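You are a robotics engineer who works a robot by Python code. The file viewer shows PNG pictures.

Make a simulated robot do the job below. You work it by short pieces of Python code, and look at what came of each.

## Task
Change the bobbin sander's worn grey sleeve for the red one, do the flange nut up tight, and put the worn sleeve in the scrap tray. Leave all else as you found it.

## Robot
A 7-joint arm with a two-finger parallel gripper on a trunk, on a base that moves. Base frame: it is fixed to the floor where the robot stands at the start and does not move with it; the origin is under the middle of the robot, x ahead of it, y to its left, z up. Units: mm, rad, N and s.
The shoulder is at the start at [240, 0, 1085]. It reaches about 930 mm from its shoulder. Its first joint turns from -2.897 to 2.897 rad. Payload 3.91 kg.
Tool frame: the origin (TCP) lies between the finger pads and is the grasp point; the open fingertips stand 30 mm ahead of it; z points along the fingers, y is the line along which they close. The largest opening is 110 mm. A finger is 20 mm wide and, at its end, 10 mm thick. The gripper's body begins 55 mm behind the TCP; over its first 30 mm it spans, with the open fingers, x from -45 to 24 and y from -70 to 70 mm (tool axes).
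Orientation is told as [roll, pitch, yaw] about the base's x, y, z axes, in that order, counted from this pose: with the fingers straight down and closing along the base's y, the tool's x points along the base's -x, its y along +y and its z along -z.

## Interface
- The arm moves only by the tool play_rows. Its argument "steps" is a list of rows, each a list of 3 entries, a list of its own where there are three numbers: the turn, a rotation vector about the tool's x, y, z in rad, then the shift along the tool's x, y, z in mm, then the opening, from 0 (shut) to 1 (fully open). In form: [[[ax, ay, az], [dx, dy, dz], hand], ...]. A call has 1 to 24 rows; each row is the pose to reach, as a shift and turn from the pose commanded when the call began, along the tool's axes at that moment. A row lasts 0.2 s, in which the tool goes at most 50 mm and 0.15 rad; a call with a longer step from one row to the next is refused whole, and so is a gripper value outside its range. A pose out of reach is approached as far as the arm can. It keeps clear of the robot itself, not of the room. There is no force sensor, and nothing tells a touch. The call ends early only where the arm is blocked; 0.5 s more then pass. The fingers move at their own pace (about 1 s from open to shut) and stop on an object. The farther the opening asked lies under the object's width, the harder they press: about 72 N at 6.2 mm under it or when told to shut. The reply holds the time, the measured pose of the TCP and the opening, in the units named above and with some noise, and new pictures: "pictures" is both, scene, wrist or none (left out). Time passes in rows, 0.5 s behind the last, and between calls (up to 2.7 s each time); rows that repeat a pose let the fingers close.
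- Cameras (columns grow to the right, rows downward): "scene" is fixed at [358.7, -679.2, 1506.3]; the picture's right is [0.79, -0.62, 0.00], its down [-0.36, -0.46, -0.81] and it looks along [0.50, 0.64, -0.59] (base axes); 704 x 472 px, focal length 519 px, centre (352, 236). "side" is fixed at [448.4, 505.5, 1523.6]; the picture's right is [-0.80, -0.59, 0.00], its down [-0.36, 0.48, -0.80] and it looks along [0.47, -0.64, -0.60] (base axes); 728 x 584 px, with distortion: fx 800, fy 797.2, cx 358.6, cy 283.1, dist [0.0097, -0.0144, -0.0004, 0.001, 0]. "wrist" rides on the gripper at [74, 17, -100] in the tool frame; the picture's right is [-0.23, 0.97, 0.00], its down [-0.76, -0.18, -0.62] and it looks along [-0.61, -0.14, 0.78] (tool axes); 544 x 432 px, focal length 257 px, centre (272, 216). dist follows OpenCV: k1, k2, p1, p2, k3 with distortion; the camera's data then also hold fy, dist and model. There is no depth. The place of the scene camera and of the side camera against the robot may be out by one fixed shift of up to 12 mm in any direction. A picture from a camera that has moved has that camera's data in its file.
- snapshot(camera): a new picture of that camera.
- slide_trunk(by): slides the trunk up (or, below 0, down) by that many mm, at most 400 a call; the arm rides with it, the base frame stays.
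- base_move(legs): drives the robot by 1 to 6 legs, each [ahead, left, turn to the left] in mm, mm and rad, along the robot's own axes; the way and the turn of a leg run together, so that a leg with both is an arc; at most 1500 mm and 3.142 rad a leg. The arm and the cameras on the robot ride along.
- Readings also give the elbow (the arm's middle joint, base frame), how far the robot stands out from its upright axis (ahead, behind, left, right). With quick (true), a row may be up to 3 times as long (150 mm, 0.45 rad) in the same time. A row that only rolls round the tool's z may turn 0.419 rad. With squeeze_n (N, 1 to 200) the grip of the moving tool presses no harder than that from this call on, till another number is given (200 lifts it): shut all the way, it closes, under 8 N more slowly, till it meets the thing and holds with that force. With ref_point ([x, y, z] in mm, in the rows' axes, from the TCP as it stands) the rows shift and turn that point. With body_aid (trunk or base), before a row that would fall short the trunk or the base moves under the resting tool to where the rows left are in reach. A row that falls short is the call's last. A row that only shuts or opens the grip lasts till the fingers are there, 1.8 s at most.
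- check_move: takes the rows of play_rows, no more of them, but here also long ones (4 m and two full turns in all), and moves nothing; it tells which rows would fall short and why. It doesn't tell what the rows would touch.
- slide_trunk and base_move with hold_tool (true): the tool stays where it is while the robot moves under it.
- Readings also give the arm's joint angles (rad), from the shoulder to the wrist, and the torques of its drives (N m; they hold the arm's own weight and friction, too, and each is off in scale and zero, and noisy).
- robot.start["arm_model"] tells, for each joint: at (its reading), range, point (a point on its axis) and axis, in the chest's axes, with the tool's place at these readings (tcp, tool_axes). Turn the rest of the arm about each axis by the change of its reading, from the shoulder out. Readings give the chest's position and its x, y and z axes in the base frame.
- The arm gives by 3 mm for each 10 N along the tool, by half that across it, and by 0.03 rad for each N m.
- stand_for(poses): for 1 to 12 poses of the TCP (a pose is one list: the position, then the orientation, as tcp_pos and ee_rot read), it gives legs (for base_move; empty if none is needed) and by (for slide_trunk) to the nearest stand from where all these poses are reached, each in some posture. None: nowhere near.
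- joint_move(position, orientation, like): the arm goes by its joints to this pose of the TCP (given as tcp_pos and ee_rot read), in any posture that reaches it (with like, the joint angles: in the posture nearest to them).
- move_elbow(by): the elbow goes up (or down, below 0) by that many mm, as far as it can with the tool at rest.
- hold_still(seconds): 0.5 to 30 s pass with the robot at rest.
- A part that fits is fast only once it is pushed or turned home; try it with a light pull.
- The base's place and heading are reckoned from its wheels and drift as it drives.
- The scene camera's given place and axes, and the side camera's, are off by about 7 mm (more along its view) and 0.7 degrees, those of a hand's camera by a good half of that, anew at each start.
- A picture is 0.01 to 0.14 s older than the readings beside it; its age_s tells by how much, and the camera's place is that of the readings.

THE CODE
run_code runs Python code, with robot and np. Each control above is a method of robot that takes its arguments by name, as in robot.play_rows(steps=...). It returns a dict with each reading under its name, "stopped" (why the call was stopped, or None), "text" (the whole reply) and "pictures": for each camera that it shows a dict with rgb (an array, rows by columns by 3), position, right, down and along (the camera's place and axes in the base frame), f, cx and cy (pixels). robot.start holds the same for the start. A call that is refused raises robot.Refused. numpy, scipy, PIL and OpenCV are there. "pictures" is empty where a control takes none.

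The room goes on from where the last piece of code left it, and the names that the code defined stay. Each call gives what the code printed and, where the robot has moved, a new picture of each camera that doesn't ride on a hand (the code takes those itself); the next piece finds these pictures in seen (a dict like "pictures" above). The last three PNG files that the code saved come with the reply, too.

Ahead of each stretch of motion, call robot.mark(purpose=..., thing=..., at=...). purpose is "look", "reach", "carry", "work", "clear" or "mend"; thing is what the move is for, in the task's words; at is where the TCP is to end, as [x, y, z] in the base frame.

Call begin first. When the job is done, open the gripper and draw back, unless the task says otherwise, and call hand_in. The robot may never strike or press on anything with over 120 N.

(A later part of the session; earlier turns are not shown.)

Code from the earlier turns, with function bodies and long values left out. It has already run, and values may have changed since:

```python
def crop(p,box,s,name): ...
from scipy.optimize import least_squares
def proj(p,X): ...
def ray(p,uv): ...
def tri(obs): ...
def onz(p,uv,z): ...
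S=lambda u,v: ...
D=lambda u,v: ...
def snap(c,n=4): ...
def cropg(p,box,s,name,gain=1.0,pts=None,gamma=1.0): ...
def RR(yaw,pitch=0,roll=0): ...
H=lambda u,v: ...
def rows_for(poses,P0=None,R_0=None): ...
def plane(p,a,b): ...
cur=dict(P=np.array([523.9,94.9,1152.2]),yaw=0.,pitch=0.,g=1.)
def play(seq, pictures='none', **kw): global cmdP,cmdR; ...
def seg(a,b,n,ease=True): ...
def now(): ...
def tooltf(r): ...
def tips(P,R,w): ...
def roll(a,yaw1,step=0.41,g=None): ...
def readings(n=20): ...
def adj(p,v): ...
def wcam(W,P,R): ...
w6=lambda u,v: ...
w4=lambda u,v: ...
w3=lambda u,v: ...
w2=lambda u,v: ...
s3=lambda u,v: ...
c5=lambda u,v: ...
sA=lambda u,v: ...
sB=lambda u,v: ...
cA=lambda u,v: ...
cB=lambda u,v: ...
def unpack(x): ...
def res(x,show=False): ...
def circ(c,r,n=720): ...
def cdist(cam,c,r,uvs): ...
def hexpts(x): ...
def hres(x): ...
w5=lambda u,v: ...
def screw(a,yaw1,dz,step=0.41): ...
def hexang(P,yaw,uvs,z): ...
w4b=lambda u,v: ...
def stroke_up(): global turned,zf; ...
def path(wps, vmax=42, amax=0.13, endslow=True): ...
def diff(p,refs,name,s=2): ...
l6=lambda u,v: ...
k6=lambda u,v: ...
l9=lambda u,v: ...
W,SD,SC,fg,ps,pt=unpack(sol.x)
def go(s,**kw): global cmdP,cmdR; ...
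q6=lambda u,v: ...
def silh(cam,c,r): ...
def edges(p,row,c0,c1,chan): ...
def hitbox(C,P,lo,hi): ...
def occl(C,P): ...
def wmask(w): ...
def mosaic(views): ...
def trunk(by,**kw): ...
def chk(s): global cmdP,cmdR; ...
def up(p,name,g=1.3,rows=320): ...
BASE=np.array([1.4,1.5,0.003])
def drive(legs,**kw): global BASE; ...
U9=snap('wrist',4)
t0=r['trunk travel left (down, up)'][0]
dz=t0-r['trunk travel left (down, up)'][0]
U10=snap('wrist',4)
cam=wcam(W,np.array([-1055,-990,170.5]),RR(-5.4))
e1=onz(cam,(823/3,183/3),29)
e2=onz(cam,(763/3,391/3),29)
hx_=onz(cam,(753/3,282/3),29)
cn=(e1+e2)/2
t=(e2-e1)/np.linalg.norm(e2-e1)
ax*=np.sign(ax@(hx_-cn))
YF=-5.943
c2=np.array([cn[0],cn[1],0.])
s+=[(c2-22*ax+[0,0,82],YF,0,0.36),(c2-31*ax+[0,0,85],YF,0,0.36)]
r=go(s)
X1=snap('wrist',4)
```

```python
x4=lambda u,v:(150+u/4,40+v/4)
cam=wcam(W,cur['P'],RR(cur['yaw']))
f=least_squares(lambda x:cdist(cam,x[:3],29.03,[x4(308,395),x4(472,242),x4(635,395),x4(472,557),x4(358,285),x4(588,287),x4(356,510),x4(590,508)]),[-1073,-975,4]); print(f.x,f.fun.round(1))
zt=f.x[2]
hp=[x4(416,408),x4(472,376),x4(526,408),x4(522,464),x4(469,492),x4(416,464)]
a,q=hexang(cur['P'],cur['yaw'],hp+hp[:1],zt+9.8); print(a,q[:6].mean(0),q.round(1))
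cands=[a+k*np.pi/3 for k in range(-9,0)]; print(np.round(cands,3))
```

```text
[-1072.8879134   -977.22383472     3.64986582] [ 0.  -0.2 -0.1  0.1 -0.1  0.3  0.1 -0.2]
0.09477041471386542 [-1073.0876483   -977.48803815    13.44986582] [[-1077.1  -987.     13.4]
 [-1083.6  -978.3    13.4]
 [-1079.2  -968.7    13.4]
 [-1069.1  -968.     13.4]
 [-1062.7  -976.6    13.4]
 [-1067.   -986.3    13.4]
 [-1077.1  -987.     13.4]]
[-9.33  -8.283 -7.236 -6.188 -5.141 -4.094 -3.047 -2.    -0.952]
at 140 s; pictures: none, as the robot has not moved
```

```python
NF=np.array([-1073.0,-977.3]); YG=-6.188
robot.mark(purpose='mend',thing='flange nut (pick it up)',at=[*NF,34.6])
s=path([([*NF,55],YG,0,0.3),([*NF,34.6],YG,0,0.28)],vmax=25,amax=0.12)
s+=[(s[-1][0],YG,0,0.28),(s[-1][0],YG,0,0.28),(s[-1][0],YG,0,0.0)]
r=go(s,squeeze_n=50)
X2=snap('wrist',3)
if 17<r['gripper_width']<19.8:
    robot.mark(purpose='mend',thing='flange nut (carry it back)',at=[868,58,1080])
    r=go(path([([*NF,200],YG,0,0.)],vmax=35))
X3=snap('wrist',3)
cropg(X2,(170,70,390,250),4,'a.png',1.2); cropg(X3,(170,70,390,250),4,'b.png',1.2)
```

```text
cmd [-1073.   -977.3    34.6] -6.188 0 | got [-1072.6, -977.9, 36.6] [0.0, -0.004, 0.095] w 18.1 q [1.103, 0.897, -2.288, 1.496, 0.794, -0.974, -1.216] tq [-0.24, 11.51, 5.77, 3.24, -0.11, -0.15, 0.05] stopped None
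cmd [-1073.   -977.3   200. ] -6.188 0.0 | got [-1071.4, -979.7, 201.3] [-0.002, -0.002, 0.095] w 18.3 q [1.204, 1.148, -2.178, 1.983, 0.911, -1.25, -1.096] tq [-0.22, 12.3, 7.75, 3.29, 0.02, -0.11, -0.07] stopped None
at 144 s; pictures: scene, side, a.png, b.png
```

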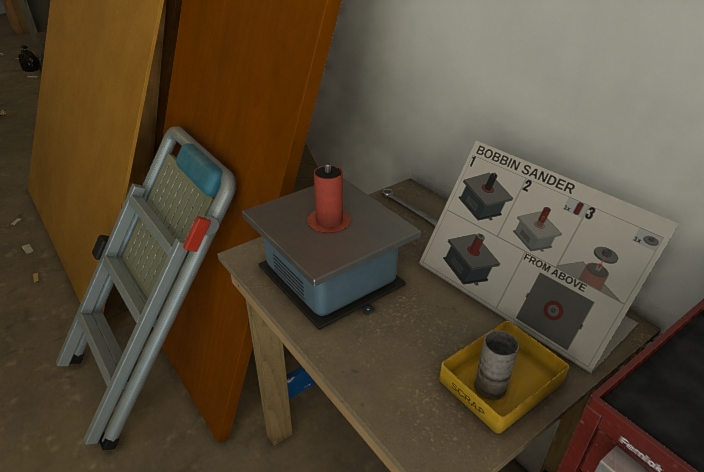

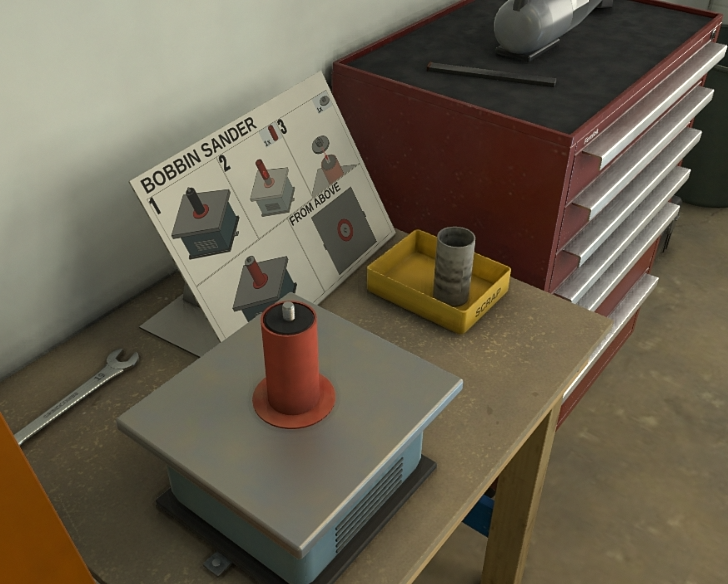

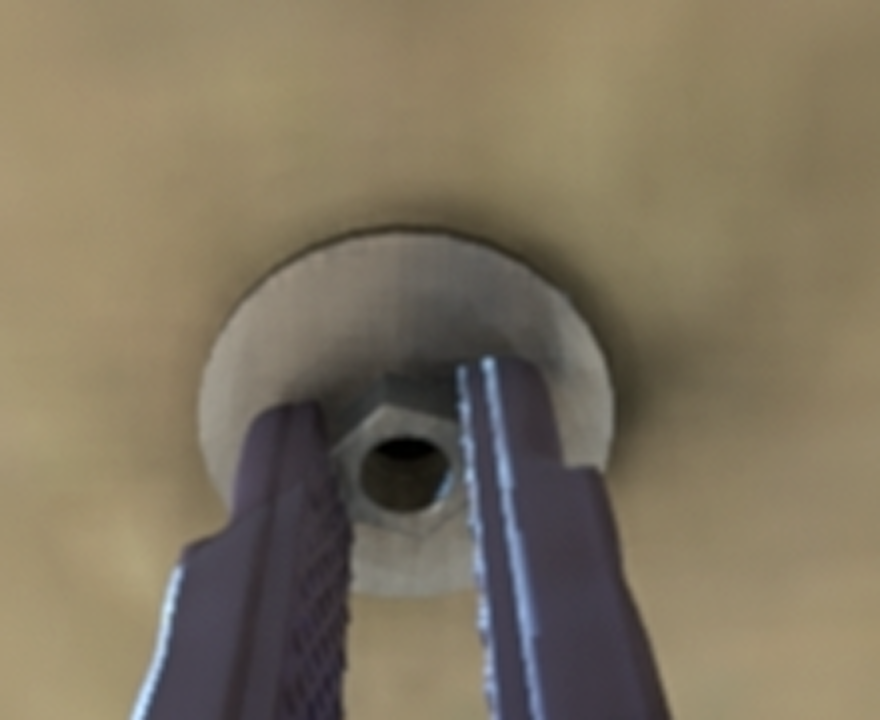

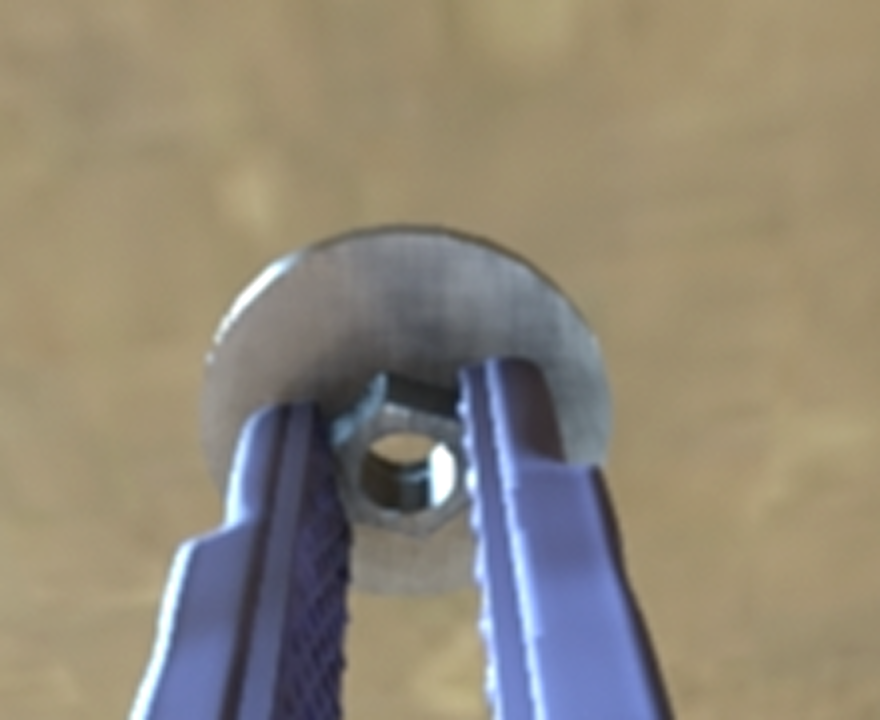

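```python
robot.mark(purpose='mend',thing='flange nut (carry it back)',at=[868,58,1080])
r=robot.slide_trunk(by=380); print(r['text'])
dz=-220-r['trunk travel left (down, up)'][0]; print(dz)
cur['P']=cur['P']+[0,0,dz]
def rob(x,y,z):
    c,s_=np.cos(BASE[2]),np.sin(BASE[2]); return np.array([BASE[0]+c*x-s_*y,BASE[1]+s_*x+c*y,z])
if r['gripper_width']>17:
    for yy in (-5.3,-5.6,-6.0):
        s=path([(rob(630,-10,800),(YG*2+yy)/3,0,0.),(rob(640,0,1110),yy,0,0.)],vmax=42,amax=0.13)
        t=chk(s); print(yy,t)
        if t.startswith('every'):
            r=go(s); print(r['text']); break
X4=snap('wrist',3); cropg(X4,(170,70,390,250),4,'b.png',1.2)
```

```text
t: 149.1
tcp_pos: [-1069.6, -978.4, 580.4]
ee_rot: [0.0, -0.004, 0.095]
gripper_width: 18.3
joint angles: [1.208, 1.141, -2.178, 1.979, 0.906, -1.253, -1.101]
joint torques: [0.18, 12.98, 7.94, 3.73, 0.01, -0.17, 0.05]
elbow: [-1227.9, -681.9, 918.6]
trunk travel left (down, up): [-600.0, 83.0]
robot x, y, heading: [-799.9, -465.3, -2.032]
stands out: [640.0, 340.0, 340.0, 358.0]
chest position: [-863.7, -591.5, 1084.6]
chest axes: [[-0.4382, -0.8989, -0.0001], [0.8989, -0.4382, 0.0], [0.0, -0.0001, 1.0]]
380.0
-5.3 every row is in reach
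cmd [-1084.7 -1038.4  1110. ] -5.3 0.0 | got [-1082.0, -1038.3, 1112.1] [-0.003, 0.0, 0.984] w 18.3 q [1.07, 1.899, -1.147, 1.958, 2.049, -1.81, -1.99] tq [0.06, 14.25, 9.14, -2.57, -0.05, -0.15, 0.04] stopped None
t: 152.6
tcp_pos: [-1082.0, -1038.3, 1112.1]
ee_rot: [-0.003, 0.0, 0.984]
gripper_width: 18.3
joint angles: [1.07, 1.899, -1.147, 1.958, 2.049, -1.81, -1.99]
joint torques: [0.06, 14.25, 9.14, -2.57, -0.05, -0.15, 0.04]
elbow: [-1240.9, -726.6, 1214.5]
joints allow a turn about the tool's z of: [5.061, -1.047]
trunk travel left (down, up): [-600.0, 83.0]
robot x, y, heading: [-799.9, -465.3, -2.032]
stands out: [736.0, 340.0, 340.0, 347.0]
chest position: [-863.7, -591.4, 1084.5]
chest axes: [[-0.4382, -0.8989, 0.0001], [0.8989, -0.4382, 0.0], [0.0, 0.0001, 1.0]]
at 153 s; pictures: scene, side, b.png
```

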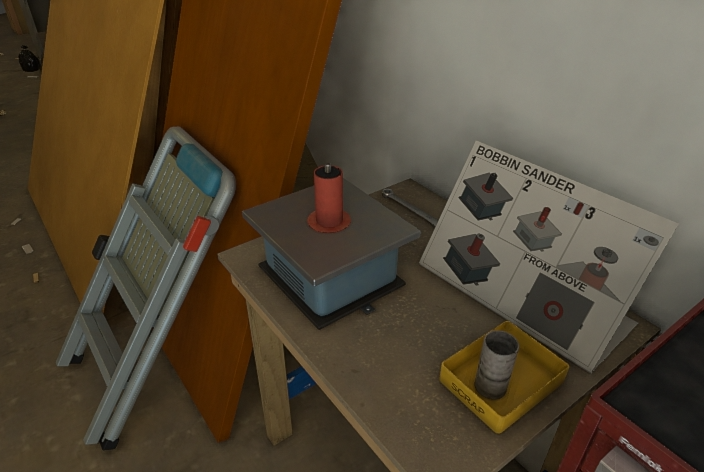

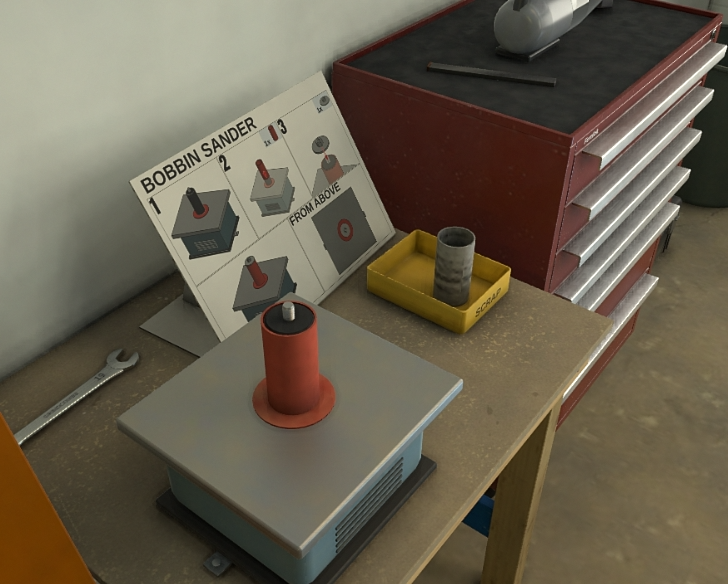

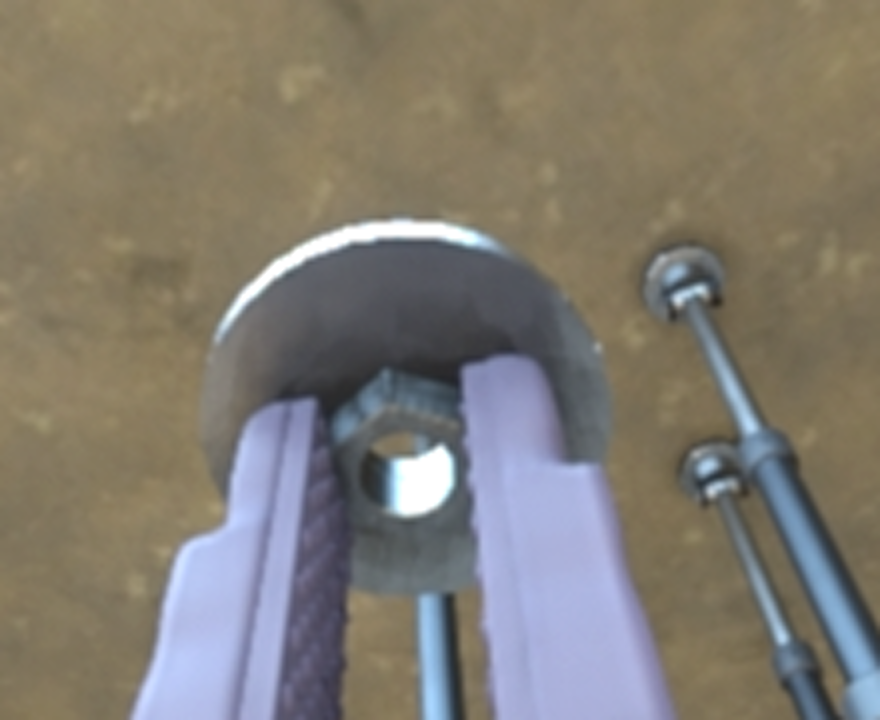

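```python
robot.mark(purpose='mend',thing='flange nut (carry it back)',at=[640,0,1110])
r=drive([[0,0,2.032],[800,465,0]])
Y1={c:snap(c,4) for c in ('wrist','side','scene')}; Y1['r']=r
cropg(Y1['wrist'],(0,0,544,320),2,'a.png',1.3)
```

```text
t: 162.6
tcp_pos: [606.4, 65.9, 1112.2]
ee_rot: [-0.002, 0.0, 3.05]
gripper_width: 18.3
joint angles: [1.07, 1.899, -1.147, 1.96, 2.047, -1.81, -1.988]
joint torques: [0.14, 13.5, 8.92, -2.31, -0.1, -0.05, -0.05]
elbow: [411.6, -223.5, 1214.7]
trunk travel left (down, up): [-600.0, 82.0]
robot x, y, heading: [-31.1, 38.5, 0.045]
stands out: [735.0, 340.0, 340.0, 347.0]
chest position: [110.0, 46.8, 1085.2]
chest axes: [[0.9991, 0.0417, 0.0002], [-0.0417, 0.9991, -0.0001], [-0.0002, 0.0001, 1.0]]
tracked {'P': array([ 608.25210934,   67.29028098, 1110.        ]), 'yaw': np.float64(-3.223), 'pitch': np.float64(0.0), 'g': 0.0}
at 163 s; pictures: scene, side, a.png
```

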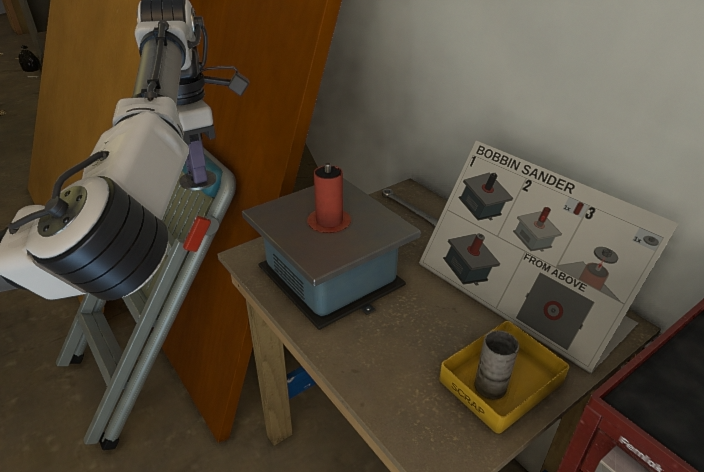

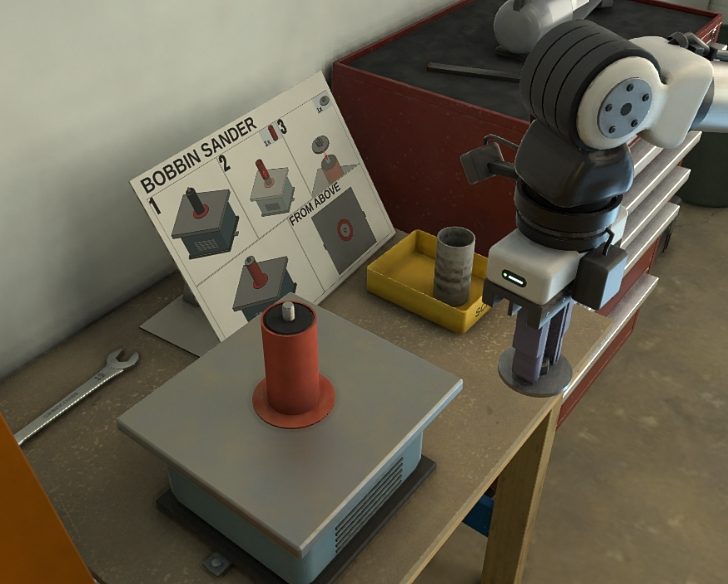

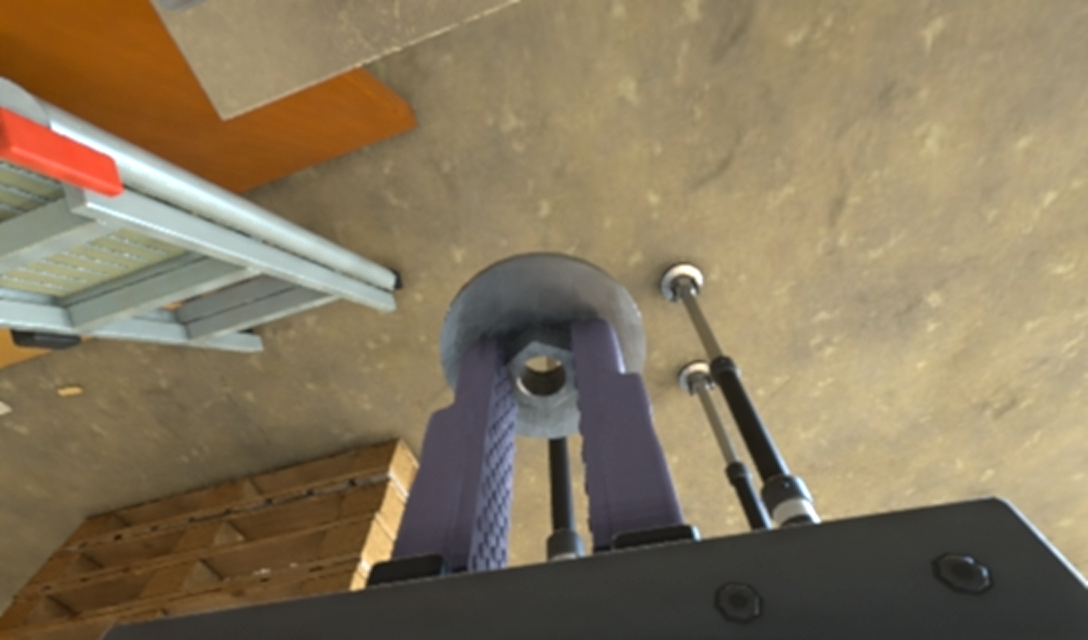

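```python
cur.update(P=np.array([606.8,66.2,1110.8]),yaw=3.05-2*np.pi)
cropg(Y1['side'],(485,335,585,405),10,'a.png',1.5)
cropg(Y1['scene'],(172,160,222,200),20,'b.png',2.0)
print(tri([(SD,(535,371)),(SC,(197.5,182))]))
cam=wcam(W,cur['P'],RR(cur['yaw']))
print('bench corner',onz(cam,(111.5,60),736),onz(SC,(218,254),736),'edge',onz(cam,(259,0),736))
print('old edge',onz(SD,(611,321),736), onz(SC,(400,464),736))
```

```text
(array([ 608.6,   54.7, 1075.3]), [[1.2, 1.2], [0.7, -0.5]])
bench corner [698.00838176 299.39685526 736.        ] [702.68745941 287.04808962 736.        ] edge [693.72209711  54.83925249 736.        ]
old edge [ 690.76617503 -459.00632096  736.        ] [ 689.03739888 -371.36491311  736.        ]
at 163 s; pictures: a.png, b.png
```

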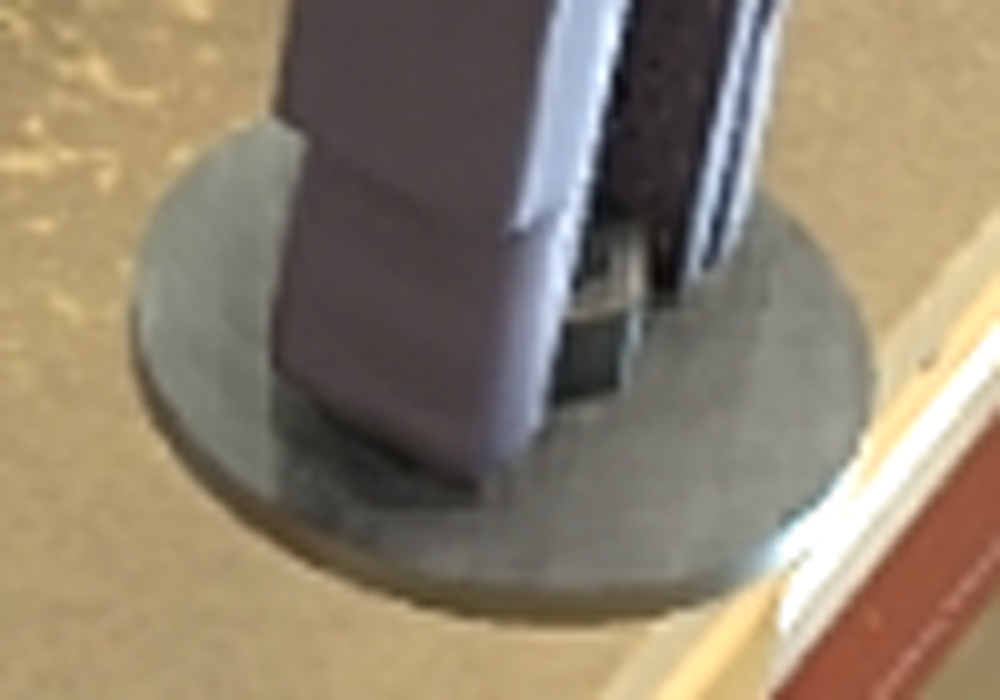

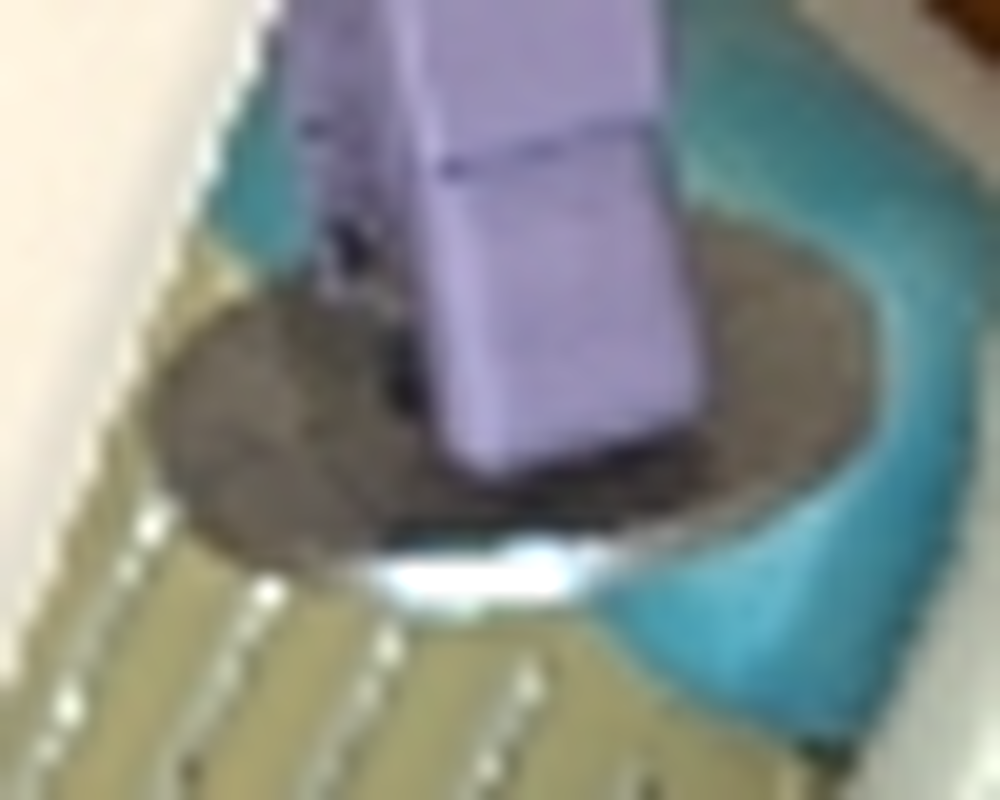

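```python
NC=np.array([865.,70.])
for yy in (-2.4,-2.6,-2.7,-2.8,-2.9,-3.0):
    s=path([([800,69,1105],(yy+cur['yaw'])/2,0,0.),([*NC,1076],yy,0,0.)],vmax=40)
    t=chk(s+[(np.array([*NC,1040]),yy+0.05,0,0.)]); print(yy,t[:150])
    if t.startswith('every'): break
robot.mark(purpose='carry',thing='flange nut',at=[*NC,1044])
r=go(s); print(r['text'])
Y2={c:snap(c,6) for c in ('wrist','side','scene')}
cropg(Y2['side'],(245,255,335,350),10,'a.png',1.5,np.r_[proj(SD,circ([868.1,58.2,1044.5],29.03,40)),proj(SD,circ([868.1,58.2,1002.5],27.8,40))])
cropg(Y2['scene'],(300,130,355,190),16,'b.png',2,np.r_[proj(SC,circ([868.1,58.2,1044.5],29.03,40)),proj(SC,circ([868.1,58.2,1002.5],27.8,40))])
cropg(Y2['wrist'],(170,30,390,250),4,'c.png',1.3)
```

```text
-2.4 would fall short: row 8, 9, 10, 11, 12 (row 8: joint 6, 7 at its end (1 is at the shoulder); short by 18.0 mm and 0.087 rad; another posture of the ar
-2.6 would fall short: row 8, 9, 10, 11 (row 8: joint 7 at its end (1 is at the shoulder); short by 6.0 mm and 0.035 rad; another posture of the arm reache
-2.7 would fall short: row 9, 10, 11 (row 9: joint 7 at its end (1 is at the shoulder); short by 5.0 mm and 0.017 rad; another posture of the arm reaches t
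-2.8 would fall short: row 10 (row 10: joint 7 at its end (1 is at the shoulder); short by 12.0 mm and 0.017 rad; another posture of the arm reaches the la
-2.9 every row is in reach
cmd [ 865.   70. 1076.] -2.9 0.0 | got [865.0, 71.3, 1077.2] [-0.003, 0.0, -2.899] w 18.3 q [0.457, 1.824, -1.429, 0.86, 1.679, -1.841, -2.906] tq [0.5, 23.35, 7.76, -0.45, 0.05, 0.03, 0.05] stopped None
t: 164.9
tcp_pos: [865.0, 71.3, 1077.2]
ee_rot: [-0.003, 0.0, -2.899]
gripper_width: 18.3
joint angles: [0.457, 1.824, -1.429, 0.86, 1.679, -1.841, -2.906]
joint torques: [0.5, 23.35, 7.76, -0.45, 0.05, 0.03, 0.05]
elbow: [540.3, -59.5, 1183.5]
joints allow a turn about the tool's z of: [5.934, 0.0]
trunk travel left (down, up): [-600.0, 82.0]
robot x, y, heading: [-30.9, 38.7, 0.045]
stands out: [997.0, 340.0, 340.0, 340.0]
chest position: [109.6, 46.7, 1087.7]
chest axes: [[0.9991, 0.0416, 0.0001], [-0.0416, 0.9991, 0.0001], [-0.0001, -0.0001, 1.0]]
at 165 s; pictures: scene, side, a.png, b.png, c.png
```

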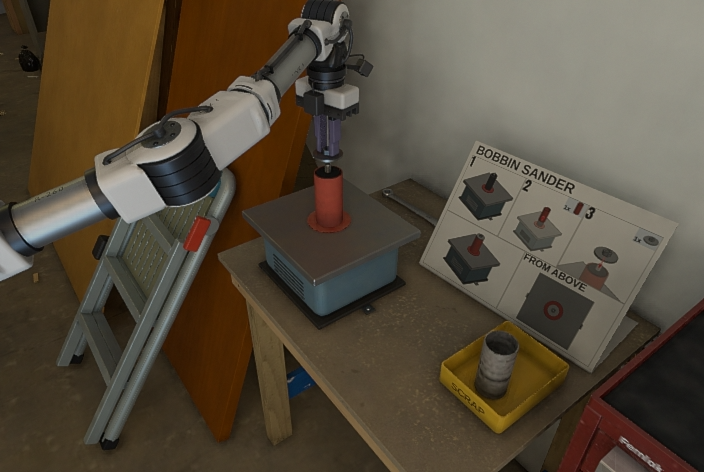

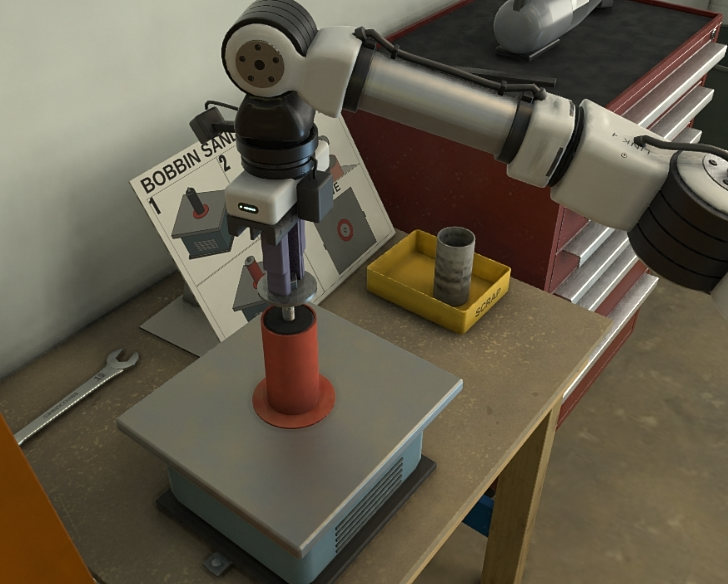

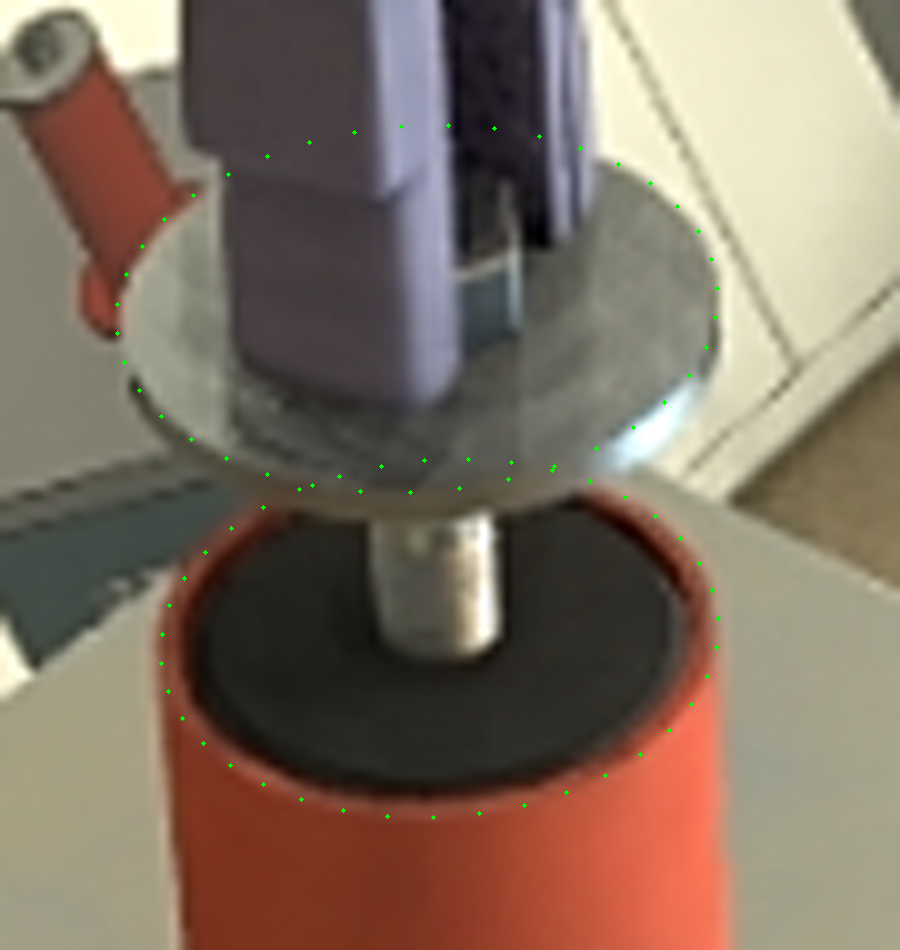

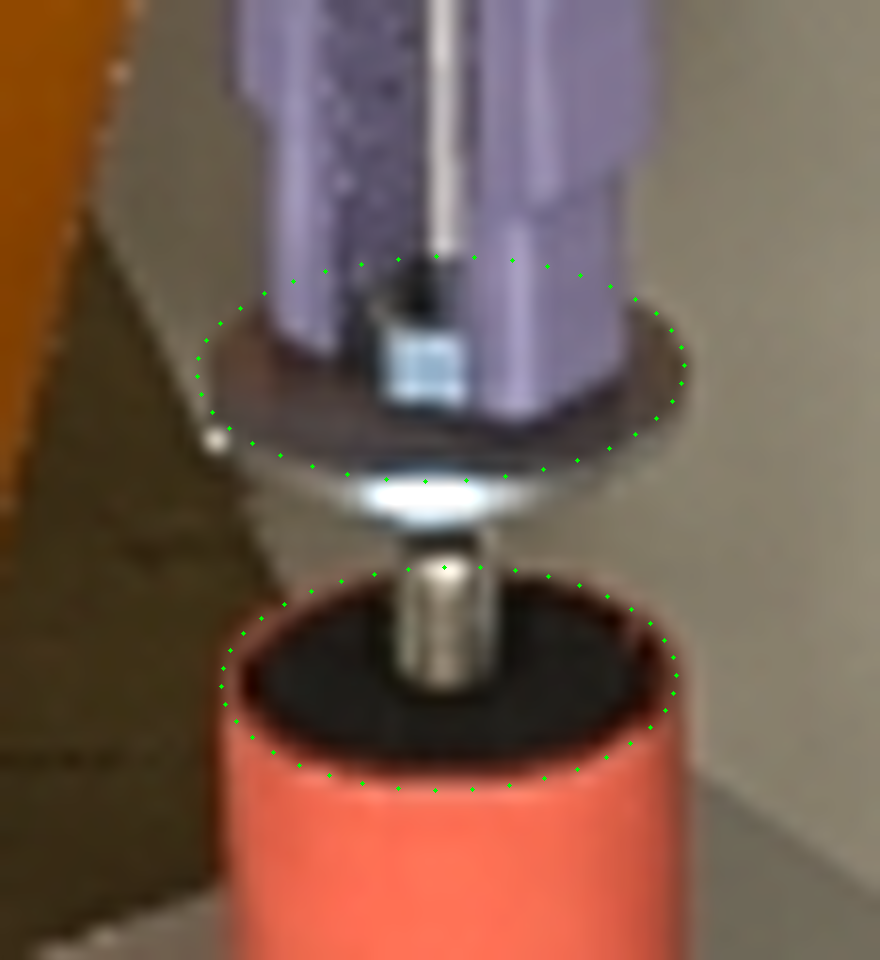

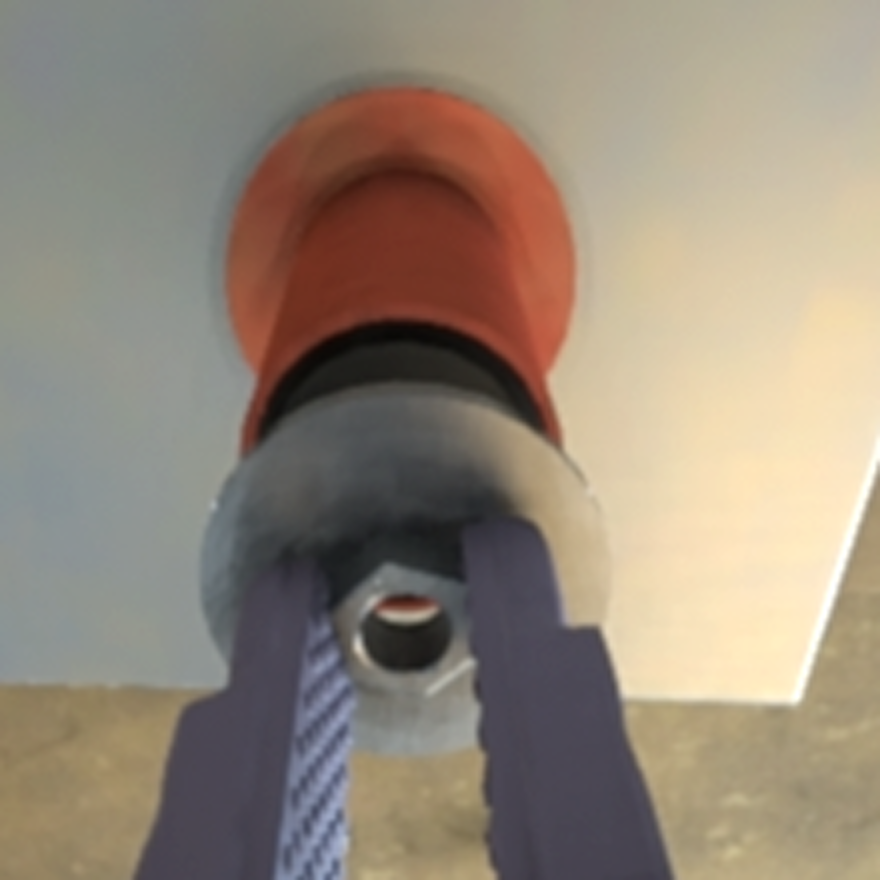

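```python
NC=np.array([865.2,70.3])
robot.mark(purpose='carry',thing='flange nut',at=[*NC,1044])
r=go([(np.array([*NC,z]),-2.9,0,0.) for z in (1068,1061,1057,1054,1051,1049)])
if r['tcp_pos'][2]<1052.5 and r['joint torques'][1]>19.5:
    r=go([(np.array([*NC,z]),-2.9,0,0.) for z in (1046,1043)])
Y3={c:snap(c,3) for c in ('wrist','side','scene')}
cropg(Y3['side'],(245,275,335,370),9,'a.png',1.5)
cropg(Y3['wrist'],(170,70,390,250),4,'c.png',1.3)
```

```text
cmd [ 865.2   70.3 1049. ] -2.9 0 | got [865.3, 70.2, 1057.2] [-0.004, 0.007, -2.903] w 18.3 q [0.478, 1.805, -1.456, 0.902, 1.689, -1.799, -2.889] tq [-0.18, 13.48, 3.56, 0.76, 0.33, -0.43, -0.01] stopped None
at 166 s; pictures: scene, side, a.png, c.png
```

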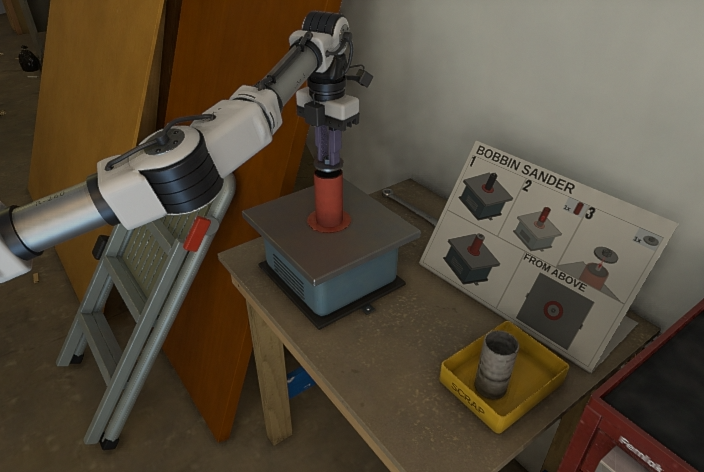

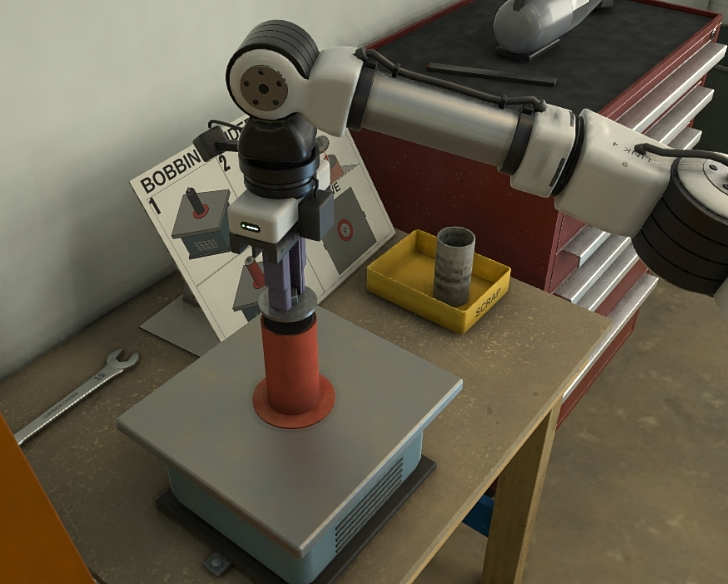

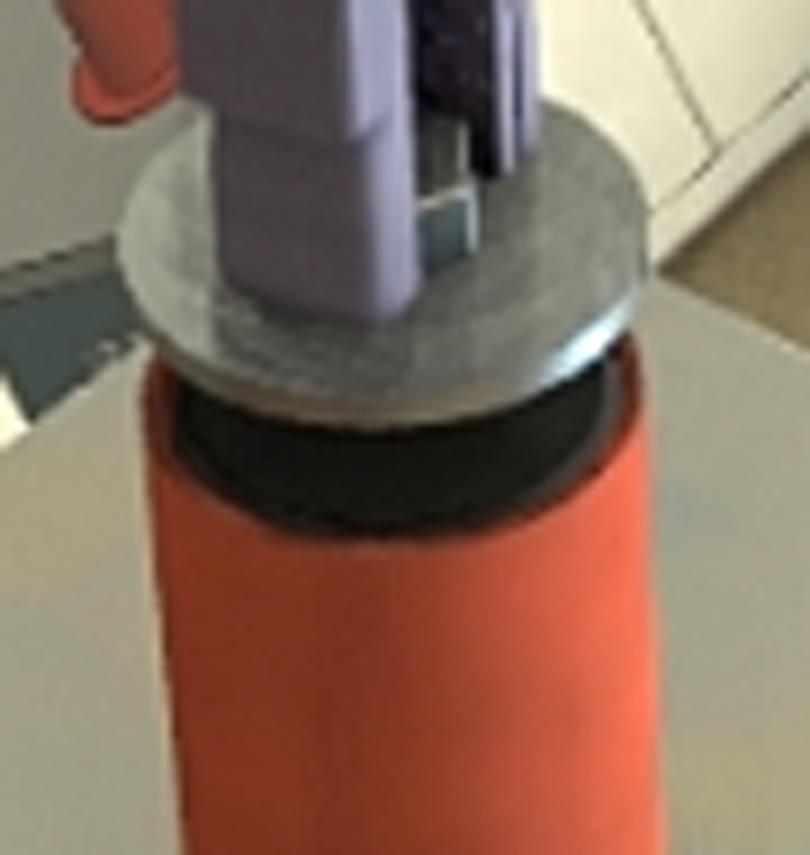

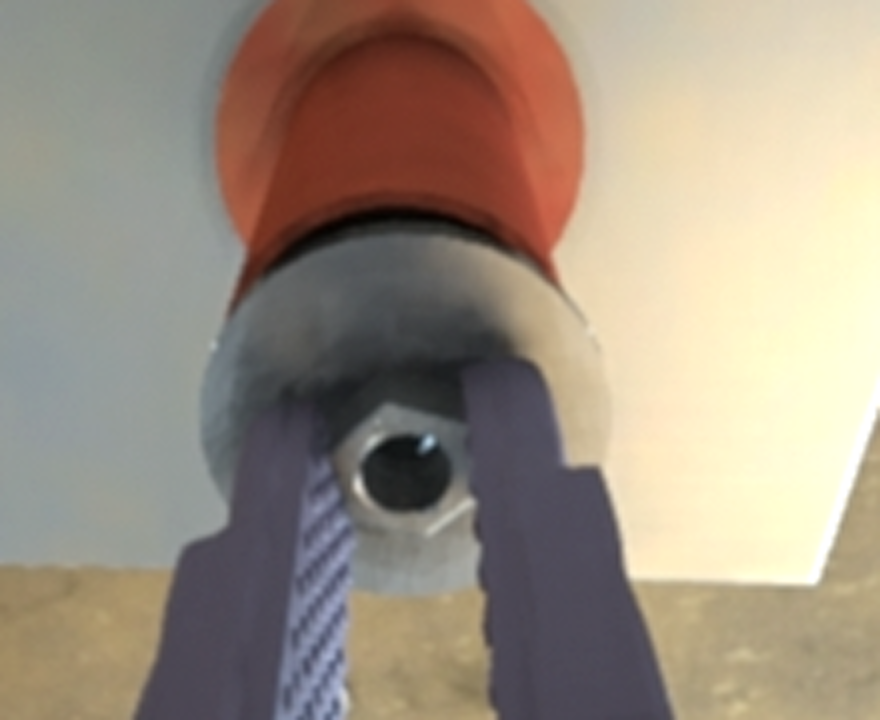

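```python
Y3={c:snap(c,10) for c in ('wrist','side','scene')}
cropg(Y3['side'],(250,280,325,345),14,'a.png',1.5,np.r_[proj(SD,circ([868.1,58.2,1024.5],29.03,40)),proj(SD,circ([868.1,58.2,1002.5],27.8,40))])
cropg(Y3['scene'],(305,148,351,188),22,'b.png',2,np.r_[proj(SC,circ([868.1,58.2,1024.5],29.03,40)),proj(SC,circ([868.1,58.2,1002.5],27.8,40))])
cam=wcam(W,np.array([868.1,58.2,1055.8]),RR(-2.903,0.007,-0.004))
cam=wcam(W,np.array([868.1,58.2,1055.8]),RR(-2.903))
cropg(Y3['wrist'],(205,60,340,230),7,'c.png',1.3,np.r_[proj(cam,circ([868.1,58.2,1024.5],29.03,40)),proj(cam,circ([868.1,58.2,1002.5],27.8,40)),proj(cam,circ([868.1,58.2,1034.3],6,16))])
```

```text
at 166 s; pictures: a.png, b.png, c.png
```

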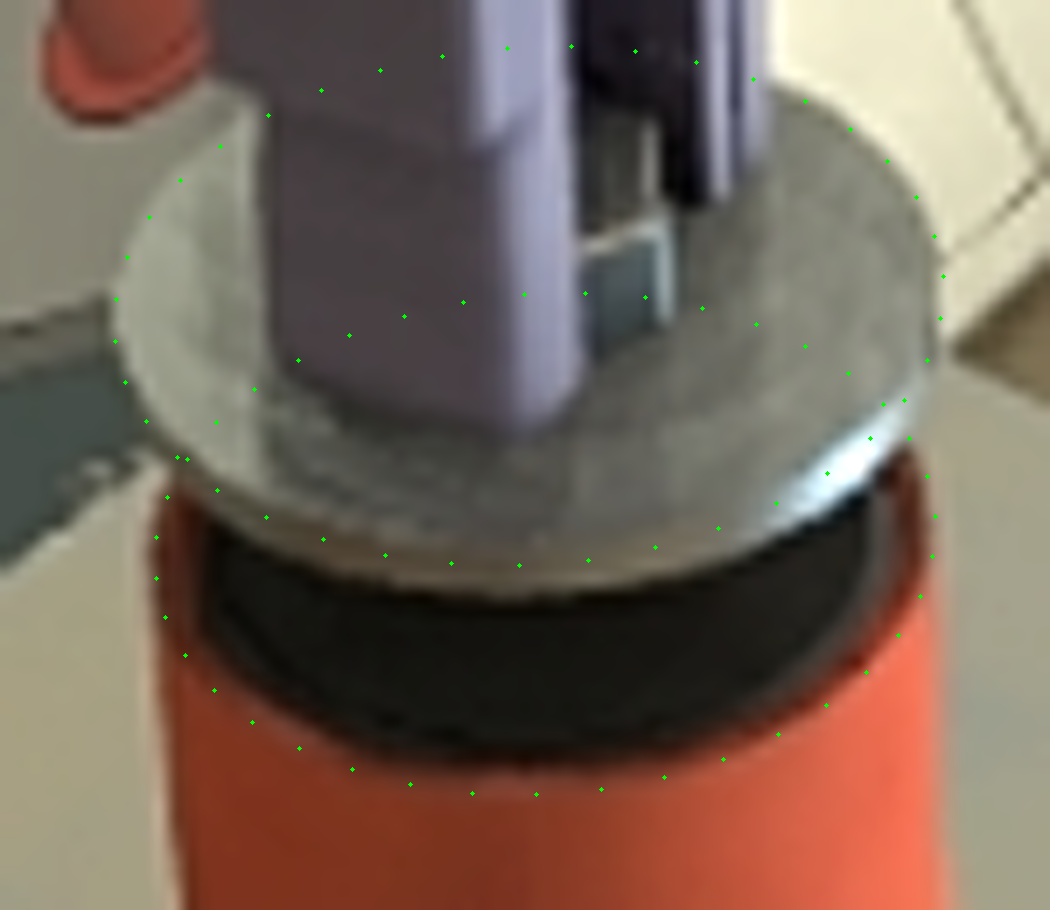

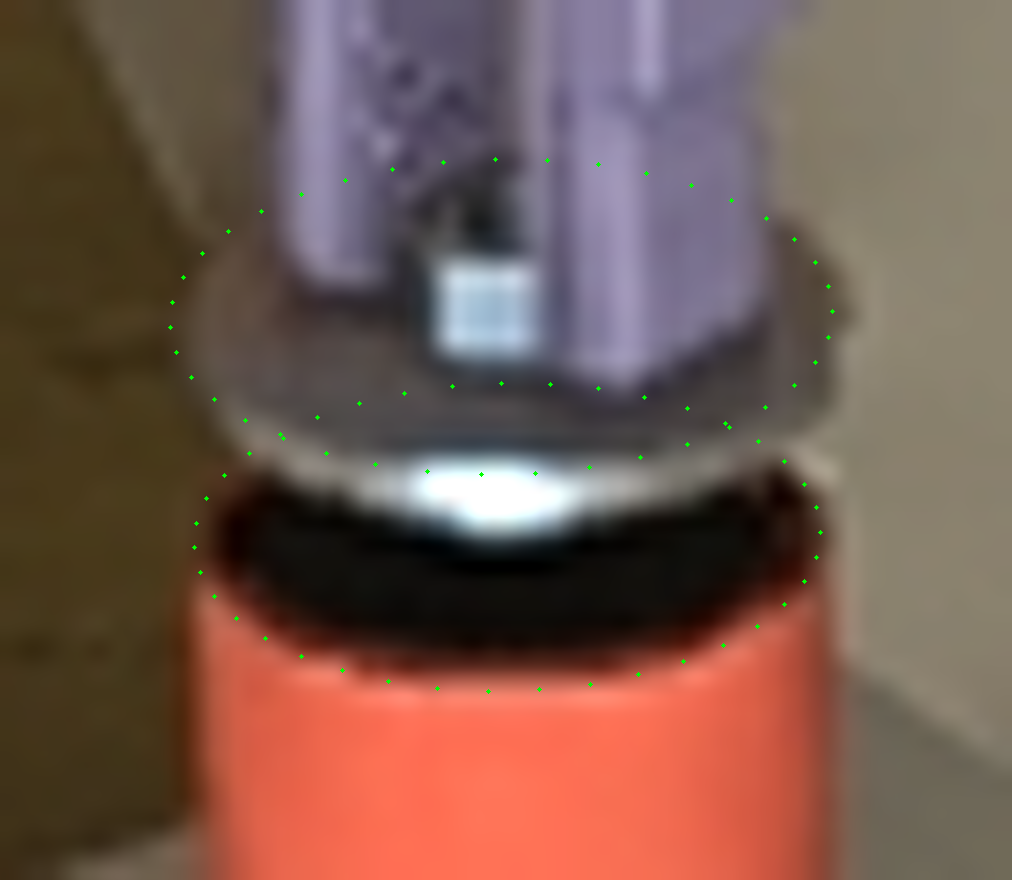

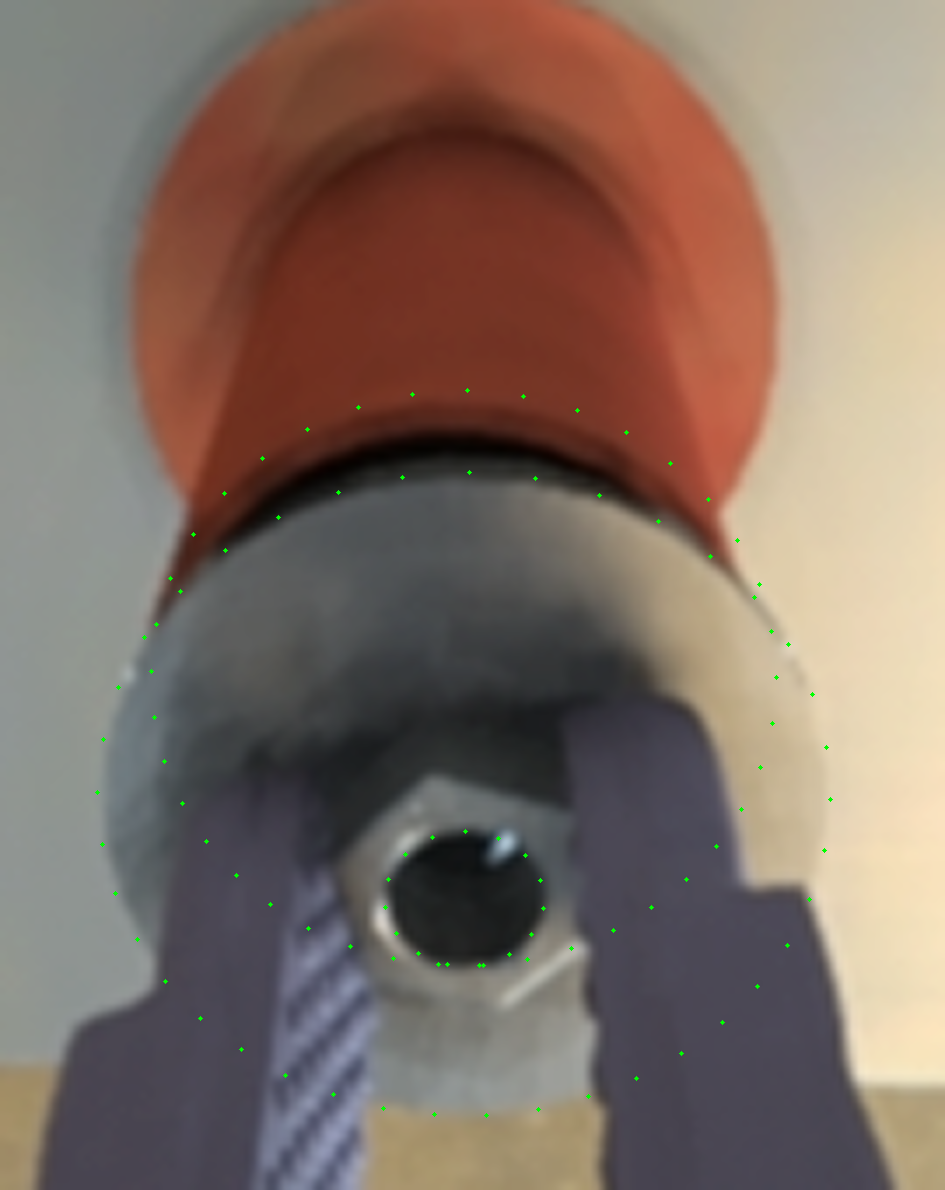

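```python
NC=np.array([864.6,71.0])
robot.mark(purpose='work',thing='flange nut (start it on the stud)',at=[*NC,1044])
s=[(np.array([865.0,70.5,1056]),-2.9,0,0.),(np.array([*NC,1058]),-2.9,0,0.),(np.array([*NC,1057]),-2.95,0,0.),(np.array([*NC,1055]),-3.05,0,0.),(np.array([*NC,1053.5]),-3.18,0,0.),(np.array([*NC,1052.5]),-3.32,0,0.),(np.array([*NC,1052]),-3.46,0,0.)]
r=go(s)
Y4={c:snap(c,6) for c in ('wrist','side','scene')}
cropg(Y4['side'],(250,280,325,345),14,'a.png',1.5,np.r_[proj(SD,circ([868.1,58.2,1024.5],29.03,40)),proj(SD,circ([868.1,58.2,1002.5],27.8,40))])
cropg(Y4['scene'],(305,148,351,188),22,'b.png',2,np.r_[proj(SC,circ([868.1,58.2,1024.5],29.03,40)),proj(SC,circ([868.1,58.2,1002.5],27.8,40))])
cropg(Y4['wrist'],(205,60,340,230),6,'c.png',1.3)
```

```text
cmd [ 864.6   71.  1052. ] -3.46 0 | got [864.2, 72.3, 1051.7] [-0.003, -0.003, 2.821] w 18.3 q [0.48, 1.808, -1.471, 0.908, 1.705, -1.794, -2.323] tq [-0.54, 22.69, 8.08, -0.56, -0.18, -0.12, -0.08] stopped None
at 168 s; pictures: scene, side, a.png, b.png, c.png
```

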